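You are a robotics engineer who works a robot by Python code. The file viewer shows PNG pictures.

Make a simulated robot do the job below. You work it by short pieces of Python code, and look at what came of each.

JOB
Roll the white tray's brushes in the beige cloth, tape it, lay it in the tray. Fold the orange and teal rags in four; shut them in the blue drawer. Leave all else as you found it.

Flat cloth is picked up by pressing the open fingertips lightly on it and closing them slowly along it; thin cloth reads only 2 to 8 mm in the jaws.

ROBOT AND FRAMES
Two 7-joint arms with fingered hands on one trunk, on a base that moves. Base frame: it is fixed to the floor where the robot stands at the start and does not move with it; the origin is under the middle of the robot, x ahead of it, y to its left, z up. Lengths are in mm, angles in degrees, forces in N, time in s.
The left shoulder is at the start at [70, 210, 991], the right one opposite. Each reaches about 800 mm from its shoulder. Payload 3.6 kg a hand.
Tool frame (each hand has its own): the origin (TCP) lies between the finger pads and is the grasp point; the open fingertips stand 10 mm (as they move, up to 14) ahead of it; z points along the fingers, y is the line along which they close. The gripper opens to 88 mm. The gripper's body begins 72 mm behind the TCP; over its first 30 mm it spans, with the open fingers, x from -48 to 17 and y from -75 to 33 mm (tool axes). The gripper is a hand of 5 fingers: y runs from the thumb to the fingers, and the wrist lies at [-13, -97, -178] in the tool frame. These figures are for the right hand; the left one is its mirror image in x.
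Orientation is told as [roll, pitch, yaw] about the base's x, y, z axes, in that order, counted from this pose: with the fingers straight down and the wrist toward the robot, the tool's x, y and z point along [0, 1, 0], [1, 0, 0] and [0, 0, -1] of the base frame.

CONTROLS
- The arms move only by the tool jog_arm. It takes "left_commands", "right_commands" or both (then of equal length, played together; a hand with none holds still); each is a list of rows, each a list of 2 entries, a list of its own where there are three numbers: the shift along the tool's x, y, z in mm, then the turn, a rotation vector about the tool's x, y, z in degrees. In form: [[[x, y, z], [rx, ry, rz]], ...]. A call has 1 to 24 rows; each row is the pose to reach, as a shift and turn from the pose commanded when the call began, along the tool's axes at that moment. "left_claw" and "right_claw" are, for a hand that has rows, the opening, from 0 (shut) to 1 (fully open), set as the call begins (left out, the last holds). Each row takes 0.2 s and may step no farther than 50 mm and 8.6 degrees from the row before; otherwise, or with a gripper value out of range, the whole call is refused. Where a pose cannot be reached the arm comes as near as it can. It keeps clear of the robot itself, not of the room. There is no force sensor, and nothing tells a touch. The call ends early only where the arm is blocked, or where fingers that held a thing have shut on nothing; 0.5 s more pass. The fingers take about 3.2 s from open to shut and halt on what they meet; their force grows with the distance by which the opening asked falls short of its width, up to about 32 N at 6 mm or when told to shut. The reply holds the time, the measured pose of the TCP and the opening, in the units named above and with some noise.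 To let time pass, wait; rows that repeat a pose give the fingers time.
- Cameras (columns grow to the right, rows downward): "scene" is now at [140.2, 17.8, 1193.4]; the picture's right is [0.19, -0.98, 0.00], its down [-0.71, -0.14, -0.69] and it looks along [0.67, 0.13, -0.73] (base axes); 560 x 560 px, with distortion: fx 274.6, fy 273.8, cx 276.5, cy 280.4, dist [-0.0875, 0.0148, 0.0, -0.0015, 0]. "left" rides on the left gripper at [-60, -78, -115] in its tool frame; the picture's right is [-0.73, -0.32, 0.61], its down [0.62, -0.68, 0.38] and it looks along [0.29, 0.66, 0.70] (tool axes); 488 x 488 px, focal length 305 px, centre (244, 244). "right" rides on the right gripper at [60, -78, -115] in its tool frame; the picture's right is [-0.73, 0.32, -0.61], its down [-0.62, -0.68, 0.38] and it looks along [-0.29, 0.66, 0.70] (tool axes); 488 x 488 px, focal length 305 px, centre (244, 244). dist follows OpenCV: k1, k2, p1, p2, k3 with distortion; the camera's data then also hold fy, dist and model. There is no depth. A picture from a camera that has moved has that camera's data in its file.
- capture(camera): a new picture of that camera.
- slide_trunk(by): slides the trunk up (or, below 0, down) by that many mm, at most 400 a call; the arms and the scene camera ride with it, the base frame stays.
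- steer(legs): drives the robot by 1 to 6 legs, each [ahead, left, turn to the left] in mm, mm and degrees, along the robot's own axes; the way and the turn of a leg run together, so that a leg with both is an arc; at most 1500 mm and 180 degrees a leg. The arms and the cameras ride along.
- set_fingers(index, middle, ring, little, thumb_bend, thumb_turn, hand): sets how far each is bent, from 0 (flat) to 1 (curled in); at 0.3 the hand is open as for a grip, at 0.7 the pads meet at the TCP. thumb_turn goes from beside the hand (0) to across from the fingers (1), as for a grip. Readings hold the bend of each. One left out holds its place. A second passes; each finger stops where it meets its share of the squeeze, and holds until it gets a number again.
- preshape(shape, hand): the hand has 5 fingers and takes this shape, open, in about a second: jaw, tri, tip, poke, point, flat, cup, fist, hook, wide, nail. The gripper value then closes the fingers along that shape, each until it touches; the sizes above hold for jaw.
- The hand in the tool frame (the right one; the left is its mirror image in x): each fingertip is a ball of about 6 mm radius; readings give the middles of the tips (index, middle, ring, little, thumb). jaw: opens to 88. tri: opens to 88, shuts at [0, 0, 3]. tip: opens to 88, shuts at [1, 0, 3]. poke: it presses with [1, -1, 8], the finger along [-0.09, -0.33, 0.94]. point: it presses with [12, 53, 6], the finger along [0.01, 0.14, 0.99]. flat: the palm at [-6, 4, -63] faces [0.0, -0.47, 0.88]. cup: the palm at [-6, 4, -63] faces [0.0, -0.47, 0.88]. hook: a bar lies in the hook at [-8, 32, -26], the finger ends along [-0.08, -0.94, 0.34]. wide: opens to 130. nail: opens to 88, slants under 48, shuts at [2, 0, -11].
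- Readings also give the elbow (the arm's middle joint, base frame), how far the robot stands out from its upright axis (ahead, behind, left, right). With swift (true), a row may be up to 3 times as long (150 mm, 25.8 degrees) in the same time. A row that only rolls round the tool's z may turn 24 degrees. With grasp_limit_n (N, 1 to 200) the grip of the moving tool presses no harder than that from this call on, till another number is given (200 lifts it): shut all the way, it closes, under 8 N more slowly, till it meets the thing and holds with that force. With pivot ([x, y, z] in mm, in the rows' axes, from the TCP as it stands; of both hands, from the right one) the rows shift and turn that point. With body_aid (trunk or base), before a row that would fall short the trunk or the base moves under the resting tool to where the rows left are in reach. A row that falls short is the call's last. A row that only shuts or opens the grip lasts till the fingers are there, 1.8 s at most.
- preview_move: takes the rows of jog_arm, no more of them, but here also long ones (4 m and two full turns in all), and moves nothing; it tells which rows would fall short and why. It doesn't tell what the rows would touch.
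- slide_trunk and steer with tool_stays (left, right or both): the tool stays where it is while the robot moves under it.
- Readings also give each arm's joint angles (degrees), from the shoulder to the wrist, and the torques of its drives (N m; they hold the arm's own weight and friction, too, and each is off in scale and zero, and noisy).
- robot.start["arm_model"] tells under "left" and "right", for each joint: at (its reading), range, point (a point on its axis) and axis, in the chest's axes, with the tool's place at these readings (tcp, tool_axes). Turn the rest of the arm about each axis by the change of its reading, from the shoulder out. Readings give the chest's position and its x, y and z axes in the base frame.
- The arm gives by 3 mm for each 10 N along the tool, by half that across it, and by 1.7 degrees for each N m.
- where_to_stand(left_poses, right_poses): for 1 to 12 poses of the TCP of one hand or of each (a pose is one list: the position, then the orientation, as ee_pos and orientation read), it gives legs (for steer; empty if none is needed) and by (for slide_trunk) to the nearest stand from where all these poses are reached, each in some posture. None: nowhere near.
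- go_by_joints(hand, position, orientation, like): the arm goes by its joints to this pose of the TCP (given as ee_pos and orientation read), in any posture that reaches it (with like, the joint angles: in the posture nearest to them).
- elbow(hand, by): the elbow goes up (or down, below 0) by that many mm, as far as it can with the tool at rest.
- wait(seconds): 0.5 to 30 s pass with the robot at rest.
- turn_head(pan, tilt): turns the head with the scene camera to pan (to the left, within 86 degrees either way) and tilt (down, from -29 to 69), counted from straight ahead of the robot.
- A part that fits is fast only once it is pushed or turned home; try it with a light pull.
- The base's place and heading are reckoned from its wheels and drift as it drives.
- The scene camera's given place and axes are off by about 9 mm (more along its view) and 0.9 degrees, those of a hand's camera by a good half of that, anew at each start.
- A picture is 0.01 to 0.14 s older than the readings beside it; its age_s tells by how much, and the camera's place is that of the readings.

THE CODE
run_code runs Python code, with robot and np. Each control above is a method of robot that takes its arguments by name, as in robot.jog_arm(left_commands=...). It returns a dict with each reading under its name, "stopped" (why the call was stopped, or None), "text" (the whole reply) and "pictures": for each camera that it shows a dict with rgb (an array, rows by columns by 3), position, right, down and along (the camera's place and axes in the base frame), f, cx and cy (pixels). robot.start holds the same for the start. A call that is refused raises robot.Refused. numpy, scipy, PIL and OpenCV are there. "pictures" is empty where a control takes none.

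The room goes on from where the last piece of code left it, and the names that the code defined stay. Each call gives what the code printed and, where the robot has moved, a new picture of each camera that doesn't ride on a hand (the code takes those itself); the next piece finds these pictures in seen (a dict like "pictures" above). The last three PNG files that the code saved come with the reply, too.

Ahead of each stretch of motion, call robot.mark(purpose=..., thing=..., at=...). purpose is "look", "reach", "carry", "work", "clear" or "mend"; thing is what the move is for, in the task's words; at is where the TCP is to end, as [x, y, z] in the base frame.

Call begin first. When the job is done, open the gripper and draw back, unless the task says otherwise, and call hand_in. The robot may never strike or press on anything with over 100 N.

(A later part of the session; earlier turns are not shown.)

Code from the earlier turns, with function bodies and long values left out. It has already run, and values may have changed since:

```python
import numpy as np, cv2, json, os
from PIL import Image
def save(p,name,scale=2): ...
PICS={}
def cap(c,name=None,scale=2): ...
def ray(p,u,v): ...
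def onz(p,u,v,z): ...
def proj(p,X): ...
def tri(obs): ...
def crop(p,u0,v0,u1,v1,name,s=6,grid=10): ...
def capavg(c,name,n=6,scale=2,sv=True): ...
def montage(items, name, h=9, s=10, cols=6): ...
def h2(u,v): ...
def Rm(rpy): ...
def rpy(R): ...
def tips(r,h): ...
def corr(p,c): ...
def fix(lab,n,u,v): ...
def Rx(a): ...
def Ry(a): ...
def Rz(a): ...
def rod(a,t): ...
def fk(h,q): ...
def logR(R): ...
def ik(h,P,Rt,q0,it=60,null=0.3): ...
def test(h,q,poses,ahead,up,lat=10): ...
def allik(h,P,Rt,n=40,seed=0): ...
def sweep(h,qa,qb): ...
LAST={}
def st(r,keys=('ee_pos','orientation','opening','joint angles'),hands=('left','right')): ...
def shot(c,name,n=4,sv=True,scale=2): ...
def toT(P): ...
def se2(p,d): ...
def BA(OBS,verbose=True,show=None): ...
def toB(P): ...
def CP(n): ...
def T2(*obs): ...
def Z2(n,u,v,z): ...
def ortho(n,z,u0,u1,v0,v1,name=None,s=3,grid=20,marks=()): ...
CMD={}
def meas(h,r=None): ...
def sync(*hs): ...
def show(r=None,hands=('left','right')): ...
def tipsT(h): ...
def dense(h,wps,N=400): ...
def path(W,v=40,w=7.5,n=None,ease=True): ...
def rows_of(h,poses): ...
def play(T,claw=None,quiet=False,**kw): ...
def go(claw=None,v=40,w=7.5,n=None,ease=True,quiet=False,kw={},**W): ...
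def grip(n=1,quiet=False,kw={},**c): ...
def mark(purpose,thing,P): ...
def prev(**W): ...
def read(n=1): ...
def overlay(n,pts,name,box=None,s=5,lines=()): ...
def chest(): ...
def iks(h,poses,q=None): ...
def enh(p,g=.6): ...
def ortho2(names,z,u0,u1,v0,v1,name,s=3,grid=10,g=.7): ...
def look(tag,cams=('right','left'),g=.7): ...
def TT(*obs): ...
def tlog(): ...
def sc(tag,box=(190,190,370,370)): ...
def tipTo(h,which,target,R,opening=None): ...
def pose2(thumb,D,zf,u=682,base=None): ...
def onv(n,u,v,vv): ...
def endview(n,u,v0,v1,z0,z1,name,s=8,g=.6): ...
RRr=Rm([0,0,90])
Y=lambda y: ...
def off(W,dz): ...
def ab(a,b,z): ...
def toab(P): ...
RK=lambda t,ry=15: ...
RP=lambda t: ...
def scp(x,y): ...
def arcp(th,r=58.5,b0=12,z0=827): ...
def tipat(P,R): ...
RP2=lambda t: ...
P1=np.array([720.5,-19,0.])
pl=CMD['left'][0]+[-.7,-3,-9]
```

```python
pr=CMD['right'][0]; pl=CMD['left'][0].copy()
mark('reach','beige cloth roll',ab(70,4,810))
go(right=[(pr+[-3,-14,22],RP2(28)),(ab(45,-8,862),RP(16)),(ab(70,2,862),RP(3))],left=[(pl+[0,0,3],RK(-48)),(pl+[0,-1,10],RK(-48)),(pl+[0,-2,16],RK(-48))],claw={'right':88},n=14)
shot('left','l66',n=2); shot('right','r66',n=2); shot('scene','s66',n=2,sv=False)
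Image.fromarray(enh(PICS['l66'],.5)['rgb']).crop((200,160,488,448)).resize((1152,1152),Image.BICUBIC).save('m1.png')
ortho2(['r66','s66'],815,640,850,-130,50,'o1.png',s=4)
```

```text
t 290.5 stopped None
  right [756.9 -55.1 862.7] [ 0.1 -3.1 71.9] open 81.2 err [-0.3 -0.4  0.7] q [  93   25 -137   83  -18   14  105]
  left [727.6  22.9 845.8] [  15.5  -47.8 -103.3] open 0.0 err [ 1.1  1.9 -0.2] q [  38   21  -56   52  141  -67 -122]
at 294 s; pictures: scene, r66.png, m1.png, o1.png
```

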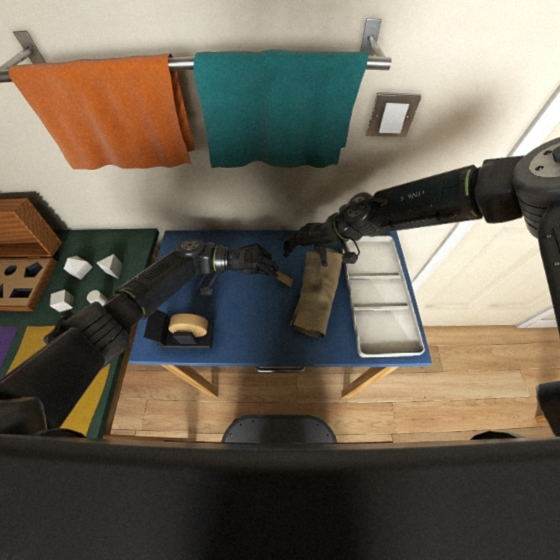

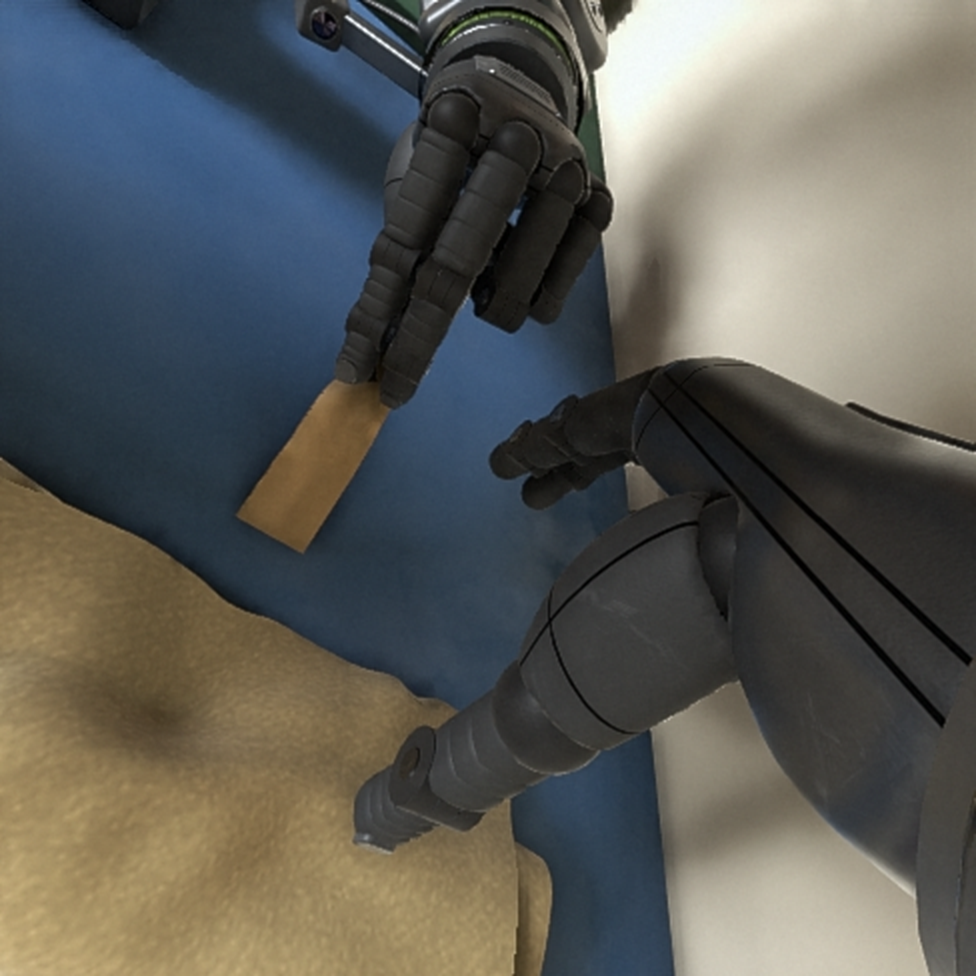

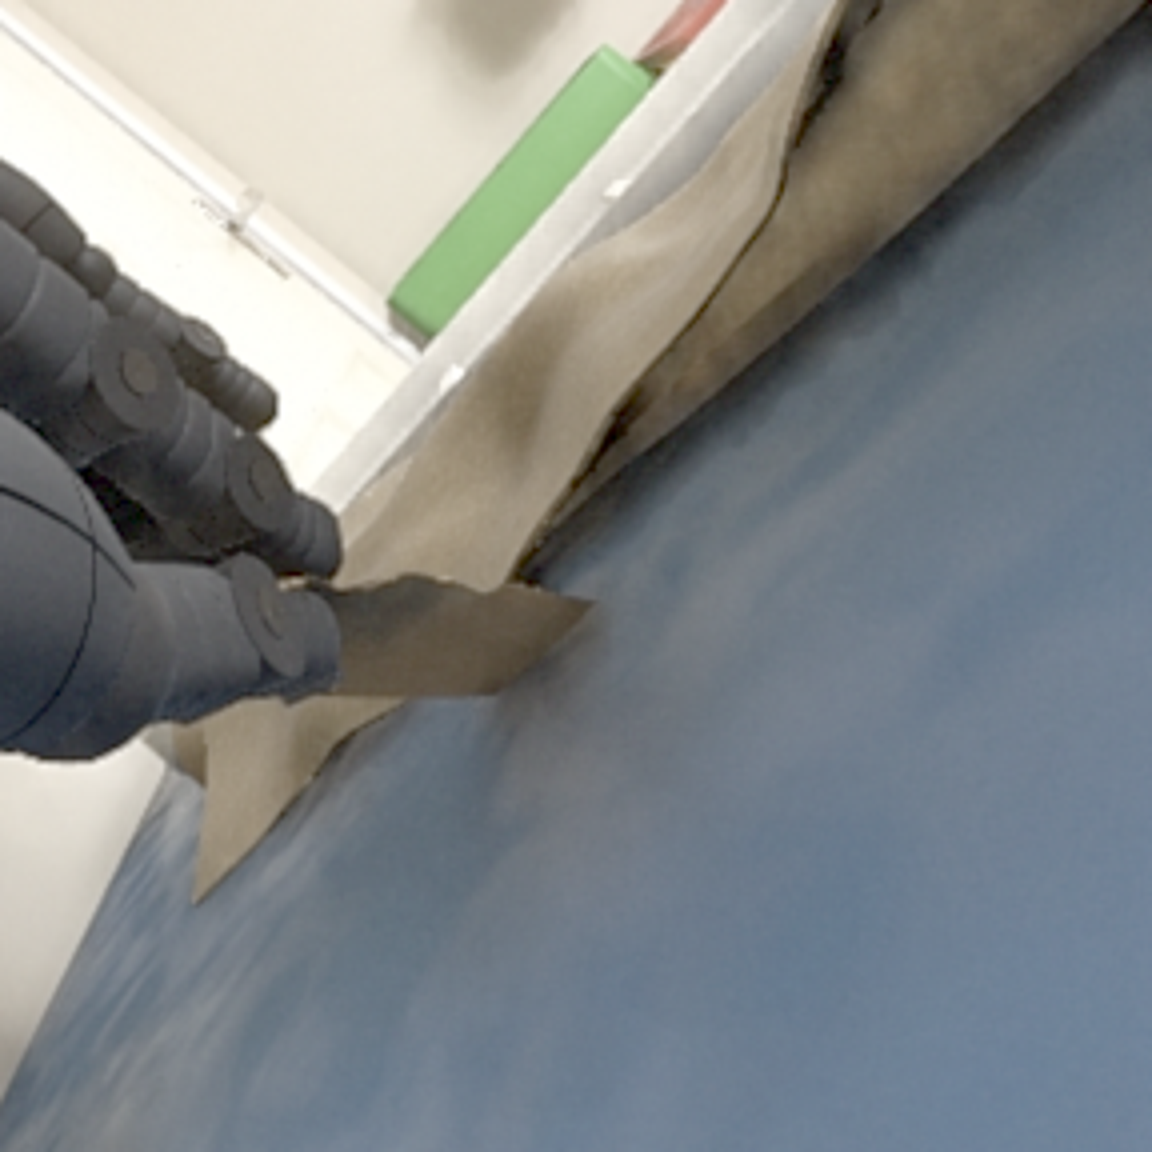

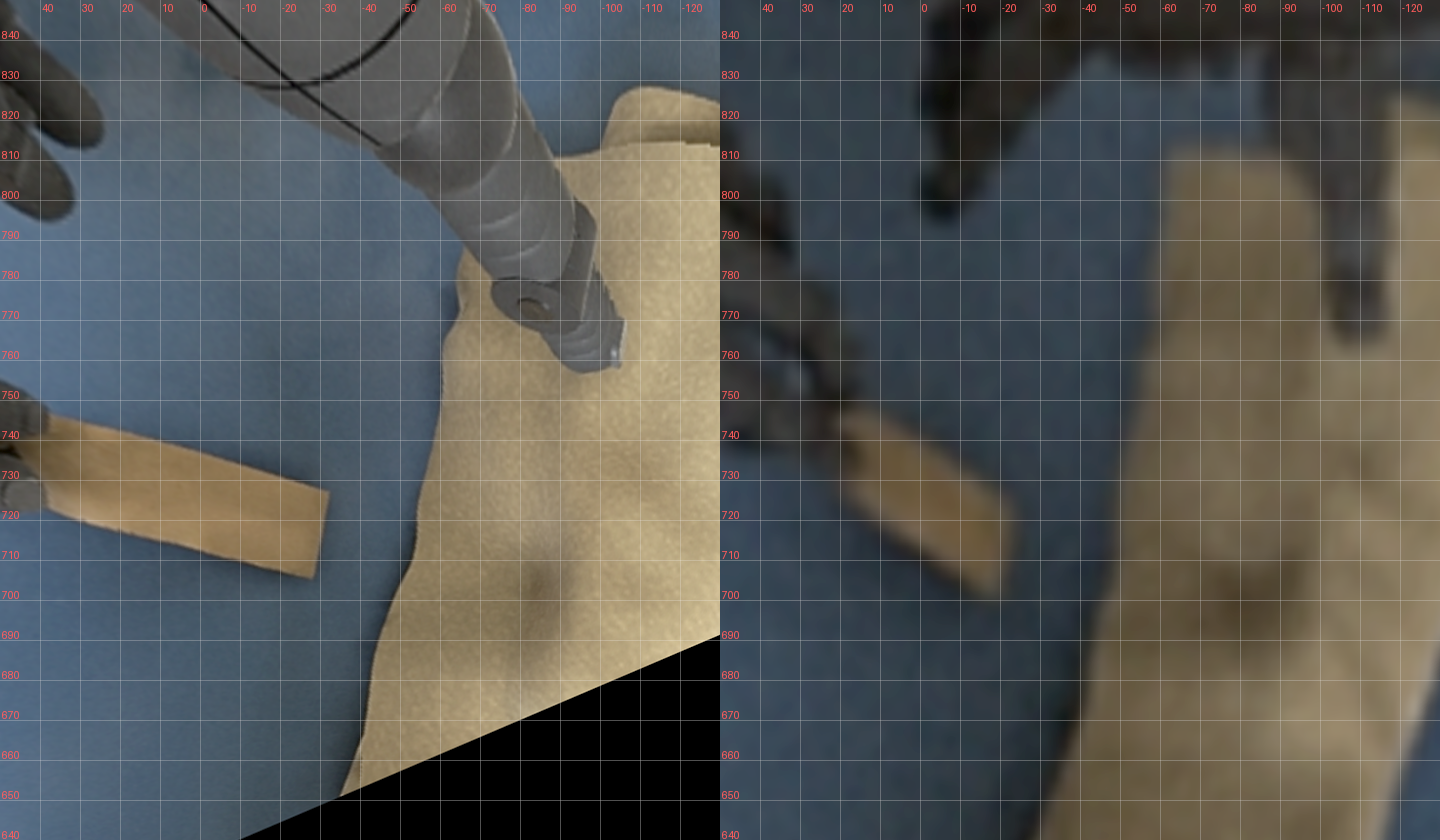

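```python
mark('mend','tape strip',CMD['left'][0]+[0,4,32])
go(left=[(CMD['left'][0]+[0,4,32],RK(-48))],n=4)
shot('left','l67',n=2); shot('right','r67',n=2,sv=False); shot('scene','s67',n=6,sv=False)
ortho2(['s52','s60','s67'],812,520,890,-330,60,'o1.png',s=1.6,grid=20)
Image.fromarray(enh(PICS['s67'],.55)['rgb']).crop((270,235,370,350)).resize((1000,1150),Image.BICUBIC).save('m1.png')
```

```text
t 295.5 stopped None
  left [727.3  27.1 878.4] [  15.5  -47.8 -103.3] open 0.0 err [0.8 2.1 0.4] q [  38   26  -55   62  140  -64 -116]
at 300 s; pictures: scene, l67.png, o1.png, m1.png
```

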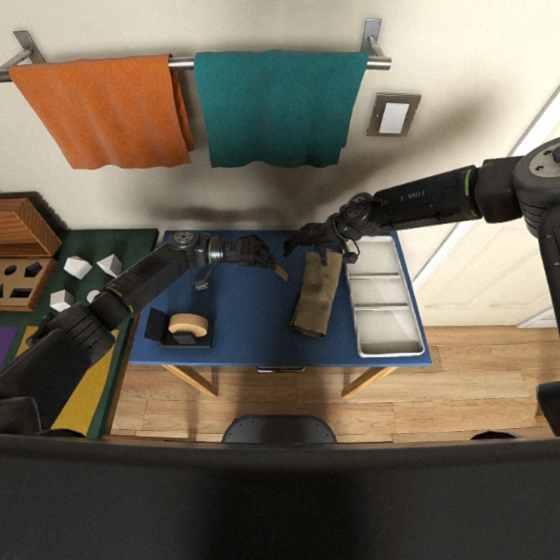

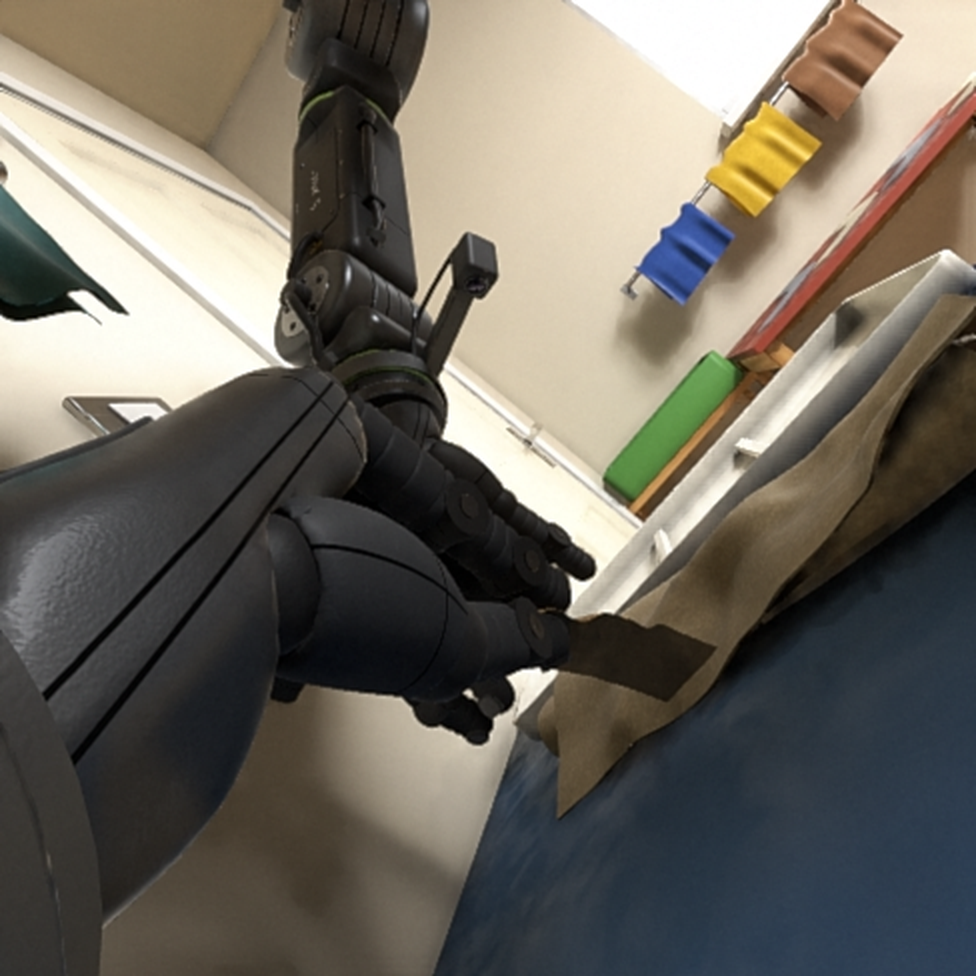

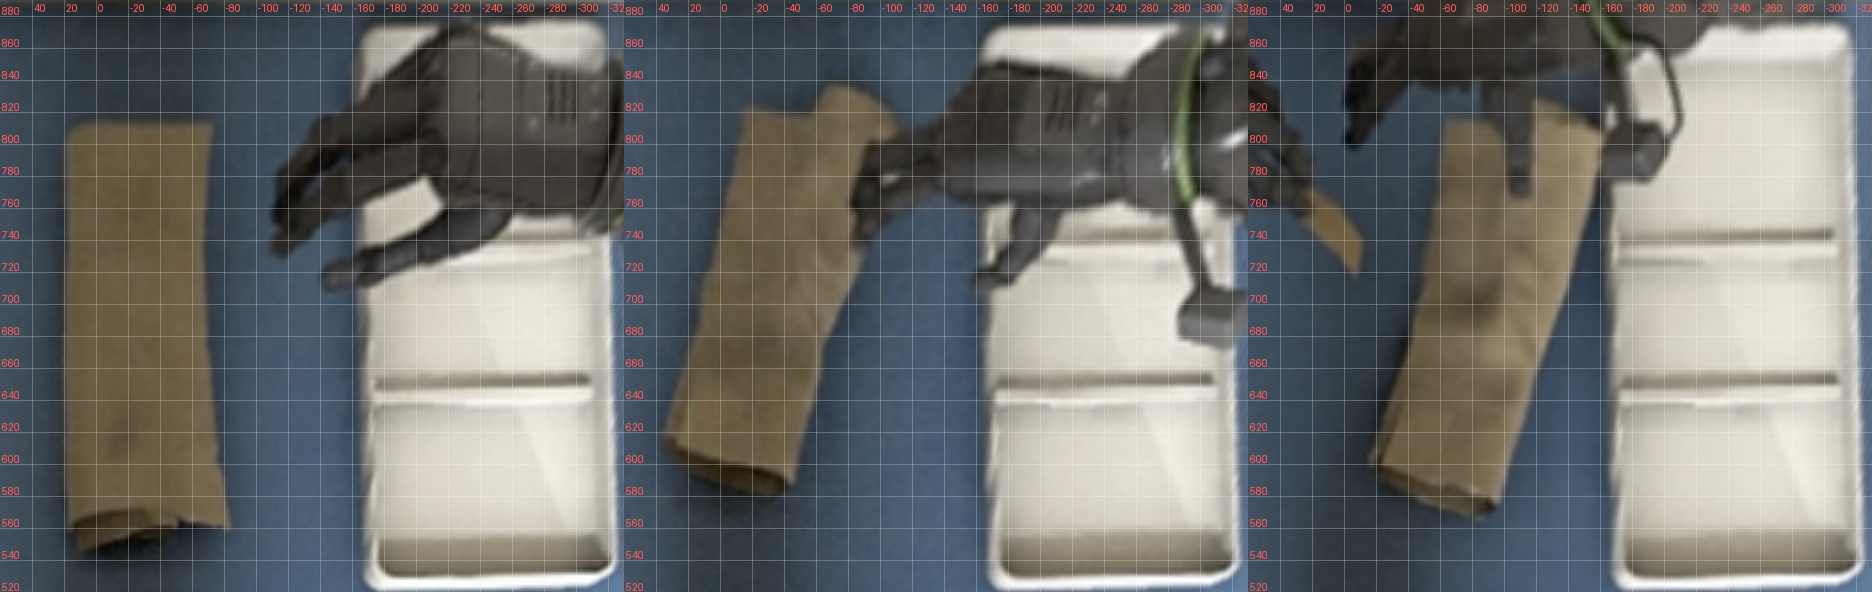

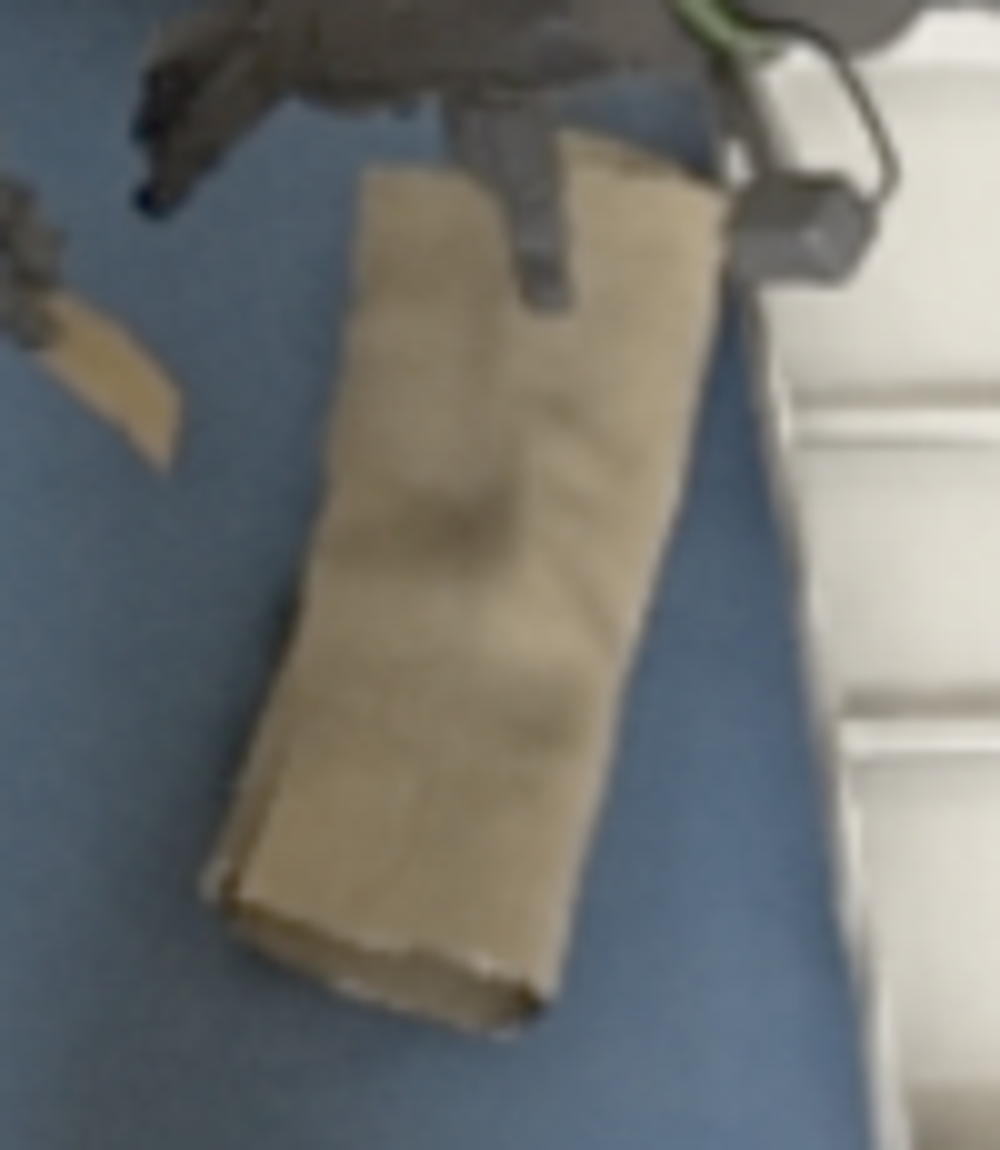

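```python
Image.fromarray(enh(PICS['r67'],.8)['rgb']).resize((976,976),Image.BICUBIC).save('m1.png')
print(tipsT('left')[[0,1,4]], LAST['left_fingertips'])
ortho2(['l67','r67','s67'],816,560,840,-170,10,'o1.png',s=3.4)
```

```text
[[719.6  24.6 875.2]
 [733.4  23.7 875.7]
 [726.7  29.9 869.1]] [[-8.0, 0.5, 3.3], [5.6, -0.7, 5.0], [20.0, -3.8, -54.5], [31.5, -4.1, -58.8], [-2.3, -8.6, 3.9]]
at 300 s; pictures: m1.png, o1.png
```

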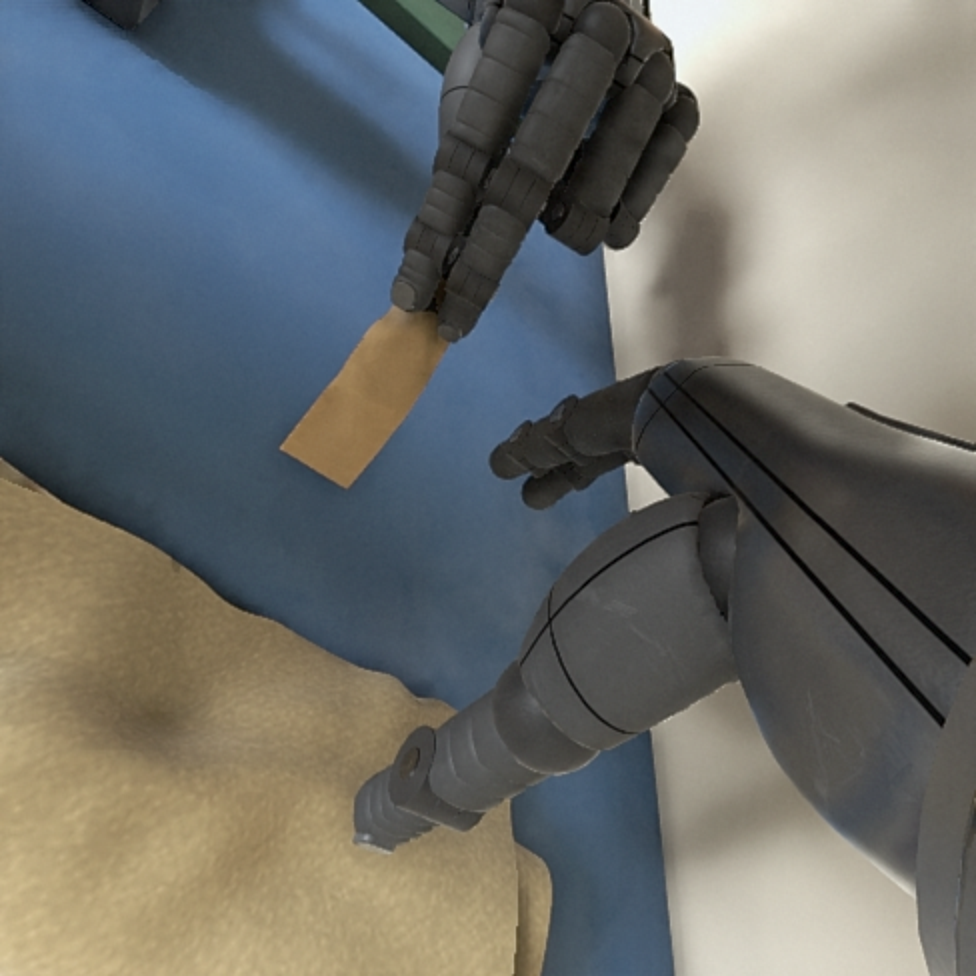

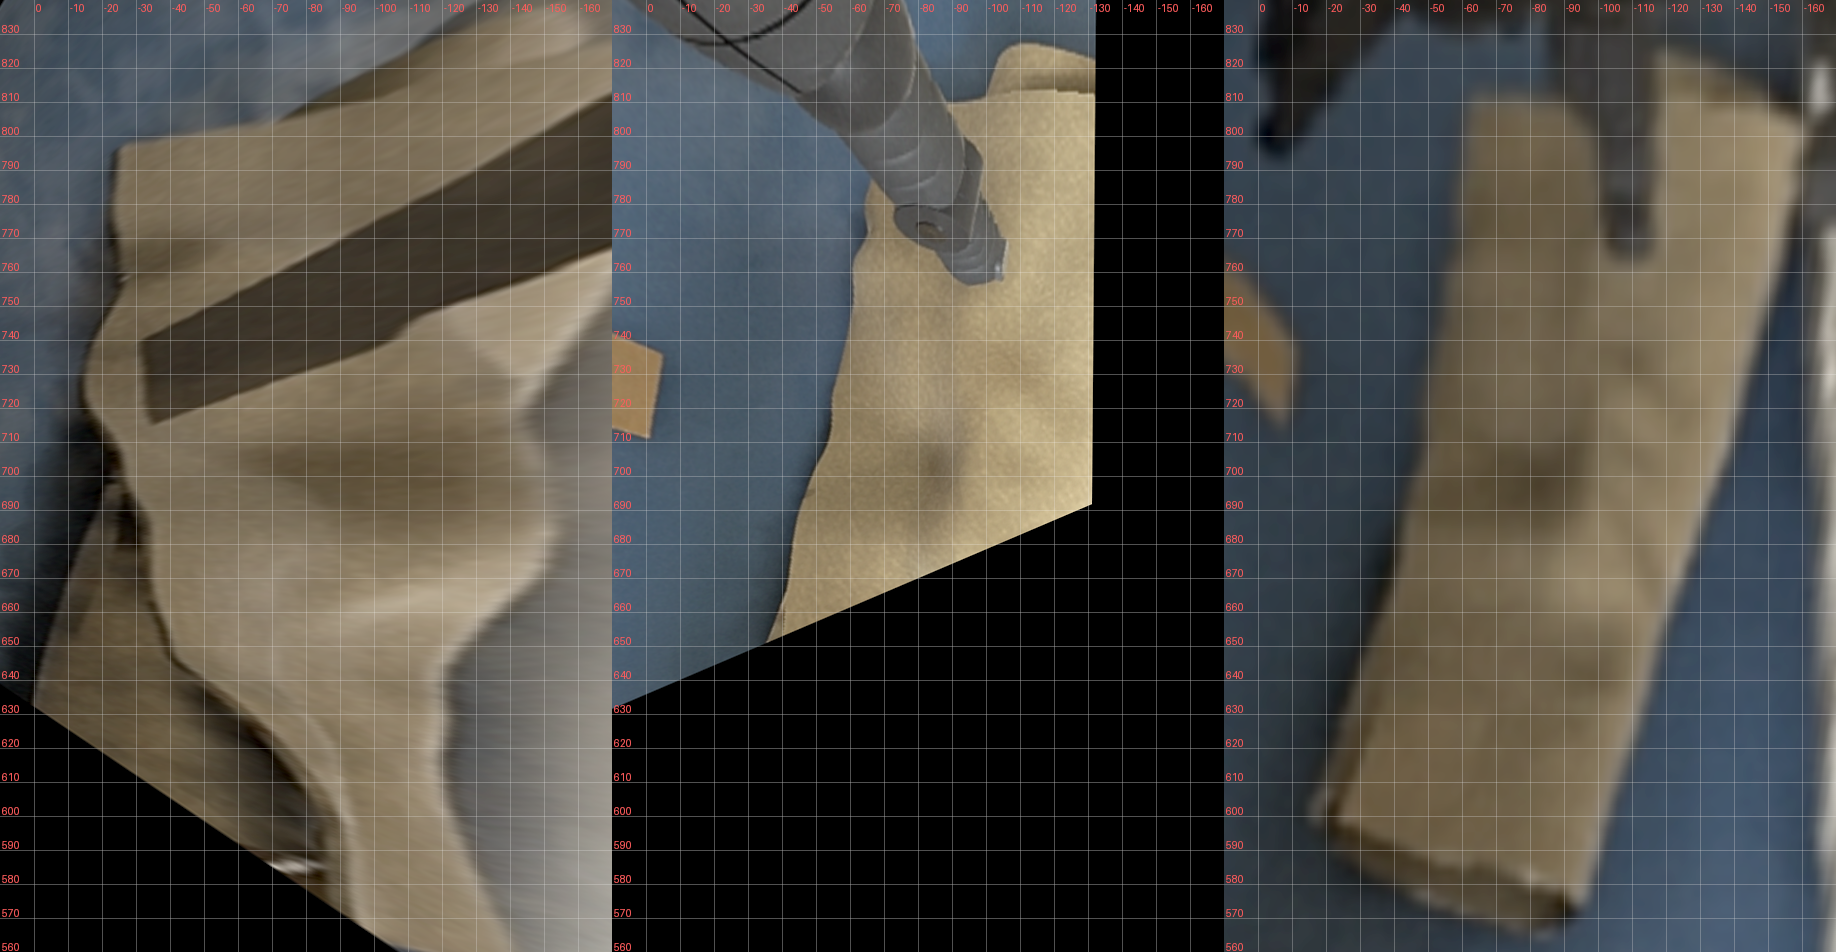

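```python
c1=T2(('l67',716,648),('r67',280,449)); c2=T2(('l67',668,701),('r67',347,488)); print(c1,c2)
pL,_=meas('left'); e=(c1[0]+c2[0])/2; tipoff=e-pL; print(tipoff,np.linalg.norm(tipoff))
O=np.array([682,-43,0.]); RA=Rz(-15)
def arcp(th,r=58.5,b0=-41,z0=821,a=-3): return ab(a,b0+r*np.sin(np.radians(th))+.5,z0+r*np.cos(np.radians(th))+4)-[1,2,.5]
T0=ab(0,-41,821); H=T0+[0,0,9]-tipoff; print(toab(H))
Wl=[((H+CMD['left'][0])/2+[0,0,16],RK(-48)),(H-[1,2,.5],RK(-48))]
Wl2=[(arcp(42),RK(-49)),(arcp(56),RK(-50)),(arcp(72),RK(-48))]
print([toab(p).round(0) for p,_ in Wl+Wl2]); print(prev(left=Wl+Wl2+[(ab(-3,16,830),RK(-48))]).split('\n')[0])
```

```text
(array([709.5,  -7.7, 825.6]), [0.1, 0.1]) (array([732.5, -10.1, 823.8]), [0.4, 0.4])
[ -6.2 -36.  -53.7] 64.99050184158634
[ -3.3  -4.6 883.7]
[array([ 11.,  36., 897.]), array([ -4.,  -7., 883.]), array([ -3.,  -4., 868.]), array([ -3.,   6., 857.]), array([ -3.,  13., 843.])]
every row is in reach
at 302 s; pictures: scene
```

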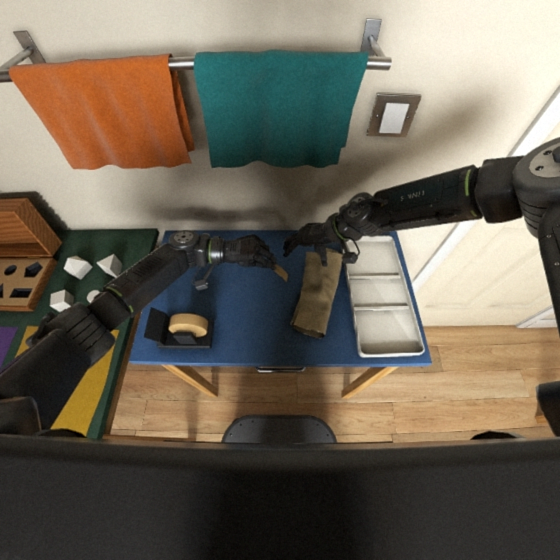

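```python
RP=lambda t: RA@Rx(t)@RRr
pl=CMD['left'][0].copy()
mark('mend','tape strip',ab(-3,14,843))
go(left=[(pl+[-8,-4,10],RK(-48)),((H+pl)/2+[-4,0,16],RK(-48)),(H-[1,2,.5],RK(-48))],right=[((745,-115,885),RP(12)),((695,-135,885),RP(22)),(ab(0,-85,872),RP(25))],claw={'right':0},n=16)
shot('left','l68',n=1,sv=False); shot('right','r68',n=1,sv=False)
Wl2=[(arcp(42,60),RK(-49)),(arcp(56,60),RK(-50)),(arcp(72,59),RK(-48))]
go(left=Wl2,n=8)
shot('left','l69',n=2,sv=False); shot('right','r69',n=2); shot('scene','s69',n=2,sv=False)
Image.fromarray(enh(PICS['l69'],.5)['rgb']).crop((220,200,440,420)).resize((1100,1100),Image.BICUBIC).save('m1.png')
ortho2(['r69','s69'],818,620,740,-120,10,'o1.png',s=6)
```

```text
t 306.2 stopped None
  left [677.2 -47.6 883.2] [  15.6  -47.8 -103.4] open 0.0 err [ 0.5  1.  -0. ] q [  33   25  -59   77  136  -49 -112]
  right [ 659.7 -126.1  872.3] [  0.2 -25.   74.7] open 0.0 err [-0.3 -1.   0.3] q [  68   60 -108  102  -13   21   69]
STOPPED stopped in row 8 (left hand): the arm was blocked; the commanded pose is now the measured one
t 309.1 stopped stopped in row 8 (left hand): the arm was blocked; the commanded pose is now the measured one
  left [684.3 -30.7 854.8] [  15.5  -49.5 -103.2] open 0.0 err [ 2.1 -1.5 12.1] q [  32   22  -56   67  138  -56 -118]
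Traceback (most recent call last):
  File "code120", line 7, in <module>
    go(left=Wl2,n=8)
    ~~^^^^^^^^^^^^^^
  File "code19", line 57, in go
    def go(claw=None,v=40,w=7.5,n=None,ease=True,quiet=False,kw={},**W): return play(path(W,v,w,n,ease),claw,quiet,**kw)
                                                                                ~~~~^^^^^^^^^^^^^^^^^^^^^^^^^^^^^^^^^^^^
  File "code19", line 54, in play
    print('STOPPED',r['stopped']); show(r,list(T)); sync(*T); raise RuntimeError(r['stopped'])
                                                              ^^^^^^^^^^^^^^^^^^^^^^^^^^^^^^^^
RuntimeError: stopped in row 8 (left hand): the arm was blocked; the commanded pose is now the measured one
at 309 s; pictures: scene
```

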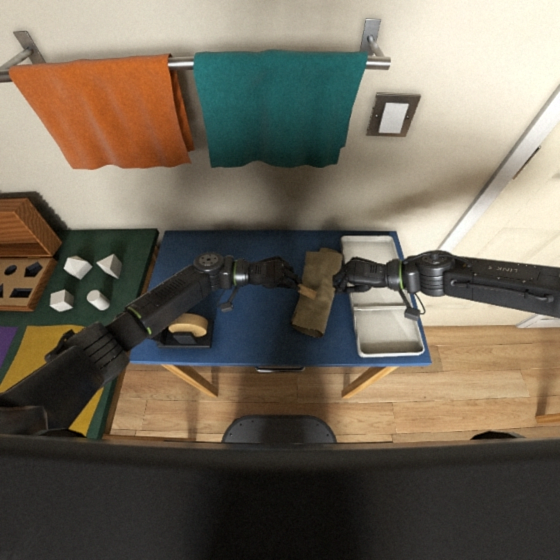

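```python
el=toT(LAST['left_elbow']); p,R=meas('left'); wr=p+R@np.array([13,-97,-178]); print('elbow',el,'wrist',wr)
for s in np.linspace(0,1,6): print((wr+(el-wr)*s).round(0))
print([k for k in LAST if 'torq' in k], LAST.get('left_torques'))
shot('left','l69',n=2,sv=False); shot('right','r69',n=2); shot('scene','s69',n=2,sv=False)
Image.fromarray(enh(PICS['l69'],.5)['rgb']).crop((220,200,440,420)).resize((1100,1100),Image.BICUBIC).save('m1.png')
ortho2(['s67','s69'],812,520,640,150,330,'o1.png',s=4)
```

```text
elbow [459.4 311.8 999. ] wrist [694.9 168.2 894.7]
[695. 168. 895.]
[648. 197. 916.]
[601. 226. 936.]
[554. 254. 957.]
[506. 283. 978.]
[459. 312. 999.]
['left_joint torques', 'right_joint torques'] None
at 309 s; pictures: r69.png, m1.png, o1.png
```

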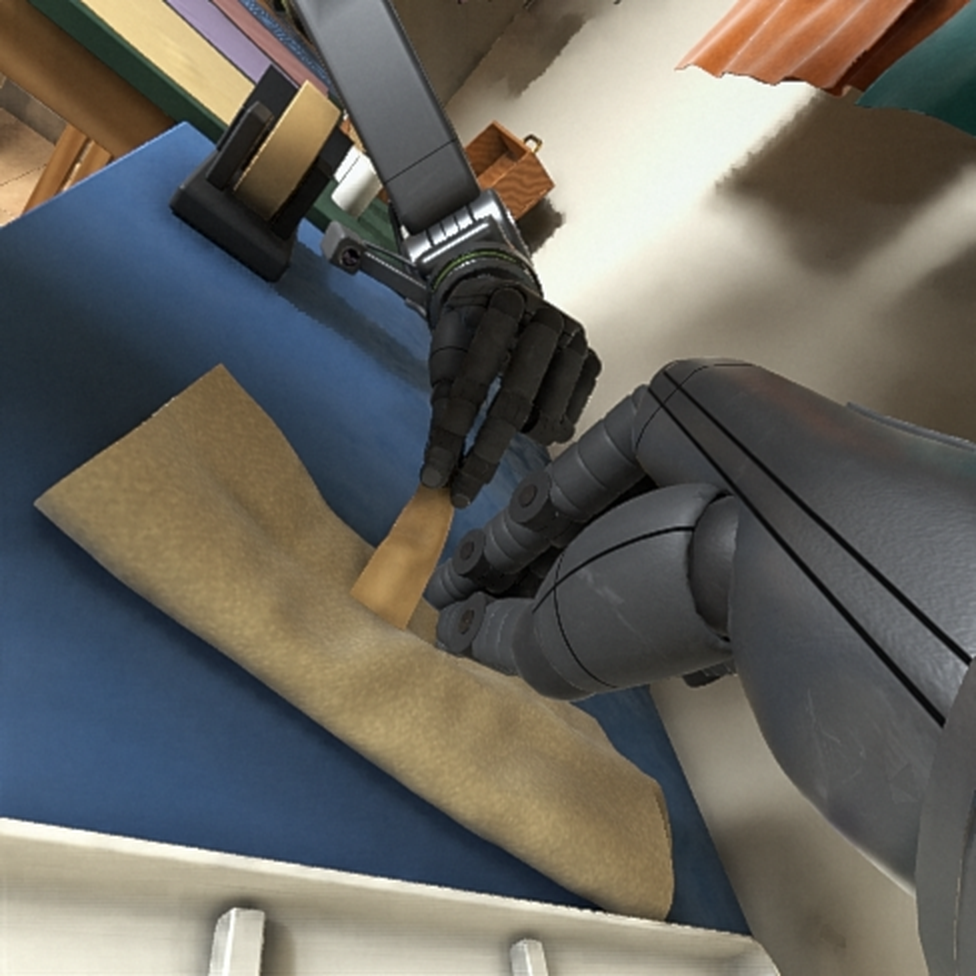

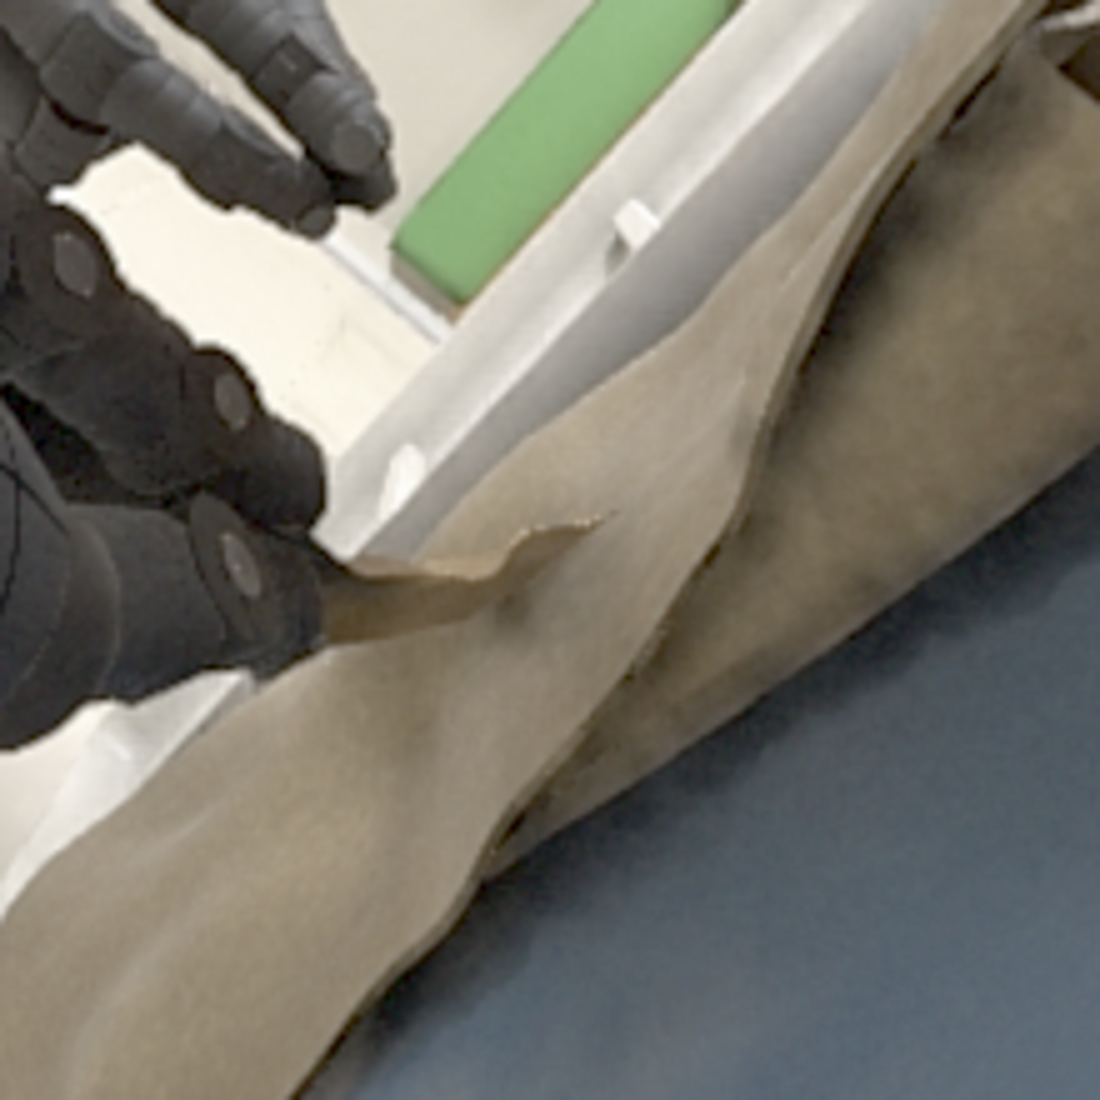

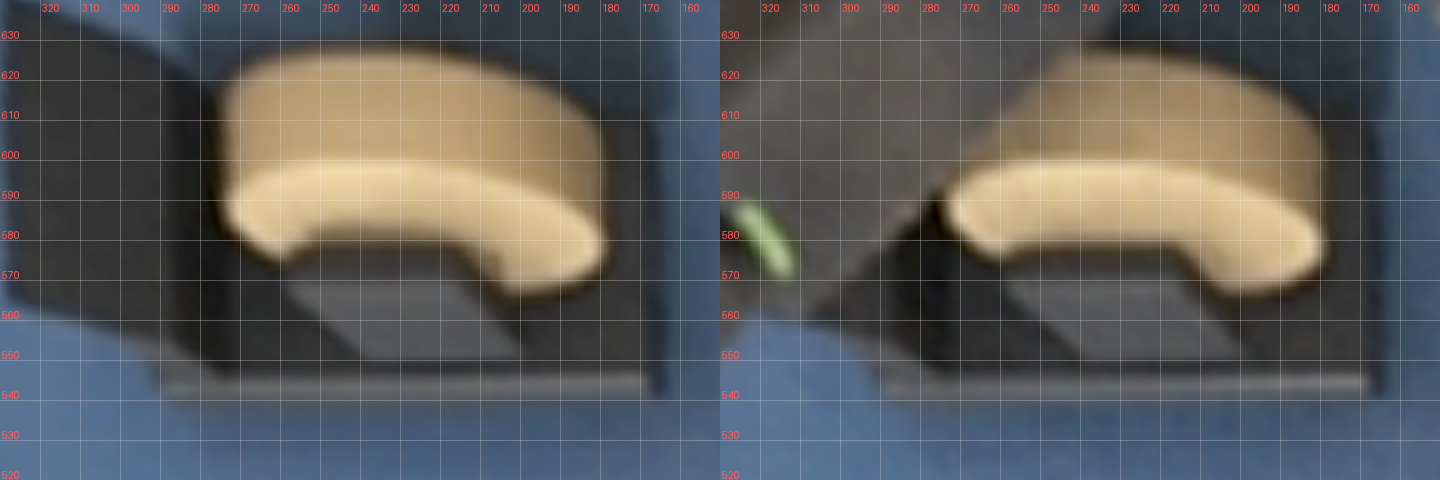

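```python
c=T2(('l69',684.8,606),('r69',351,594)); print(c,toab(c[0]), toab(meas('left')[0]))
Wl=[(ab(-3,12,848),RK(-41)),(ab(-3,14,838),RK(-35))]
for p,R in Wl: print((p+R@np.array([13,-97,-178])).round(0))
mark('mend','tape strip',Wl[-1][0])
go(left=Wl,n=5); print(toT(LAST['left_elbow']))
shot('left','l70',n=2,sv=False); shot('right','r70',n=2); shot('scene','s70',n=2,sv=False)
Image.fromarray(enh(PICS['l70'],.5)['rgb']).crop((220,200,440,420)).resize((1100,1100),Image.BICUBIC).save('m1.png')
ortho2(['r70','s70'],816,620,740,-120,10,'o1.png',s=6)
```

```text
(array([664.1, -74.9, 815.4]), [0.2, 0.2]) [ -9.  -35.4 815.4] [ -1.   12.5 854.8]
[692. 160. 917.]
[691. 154. 926.]
t 310.8 stopped None
  left [682.1 -28.8 838.6] [  14.8  -35.1 -102.8] open 0.0 err [-0.6 -0.1  0.6] q [  36   26  -64   76  126  -45 -106]
[ 471.7  331.7 1017. ]
at 311 s; pictures: scene, r70.png, m1.png, o1.png
```

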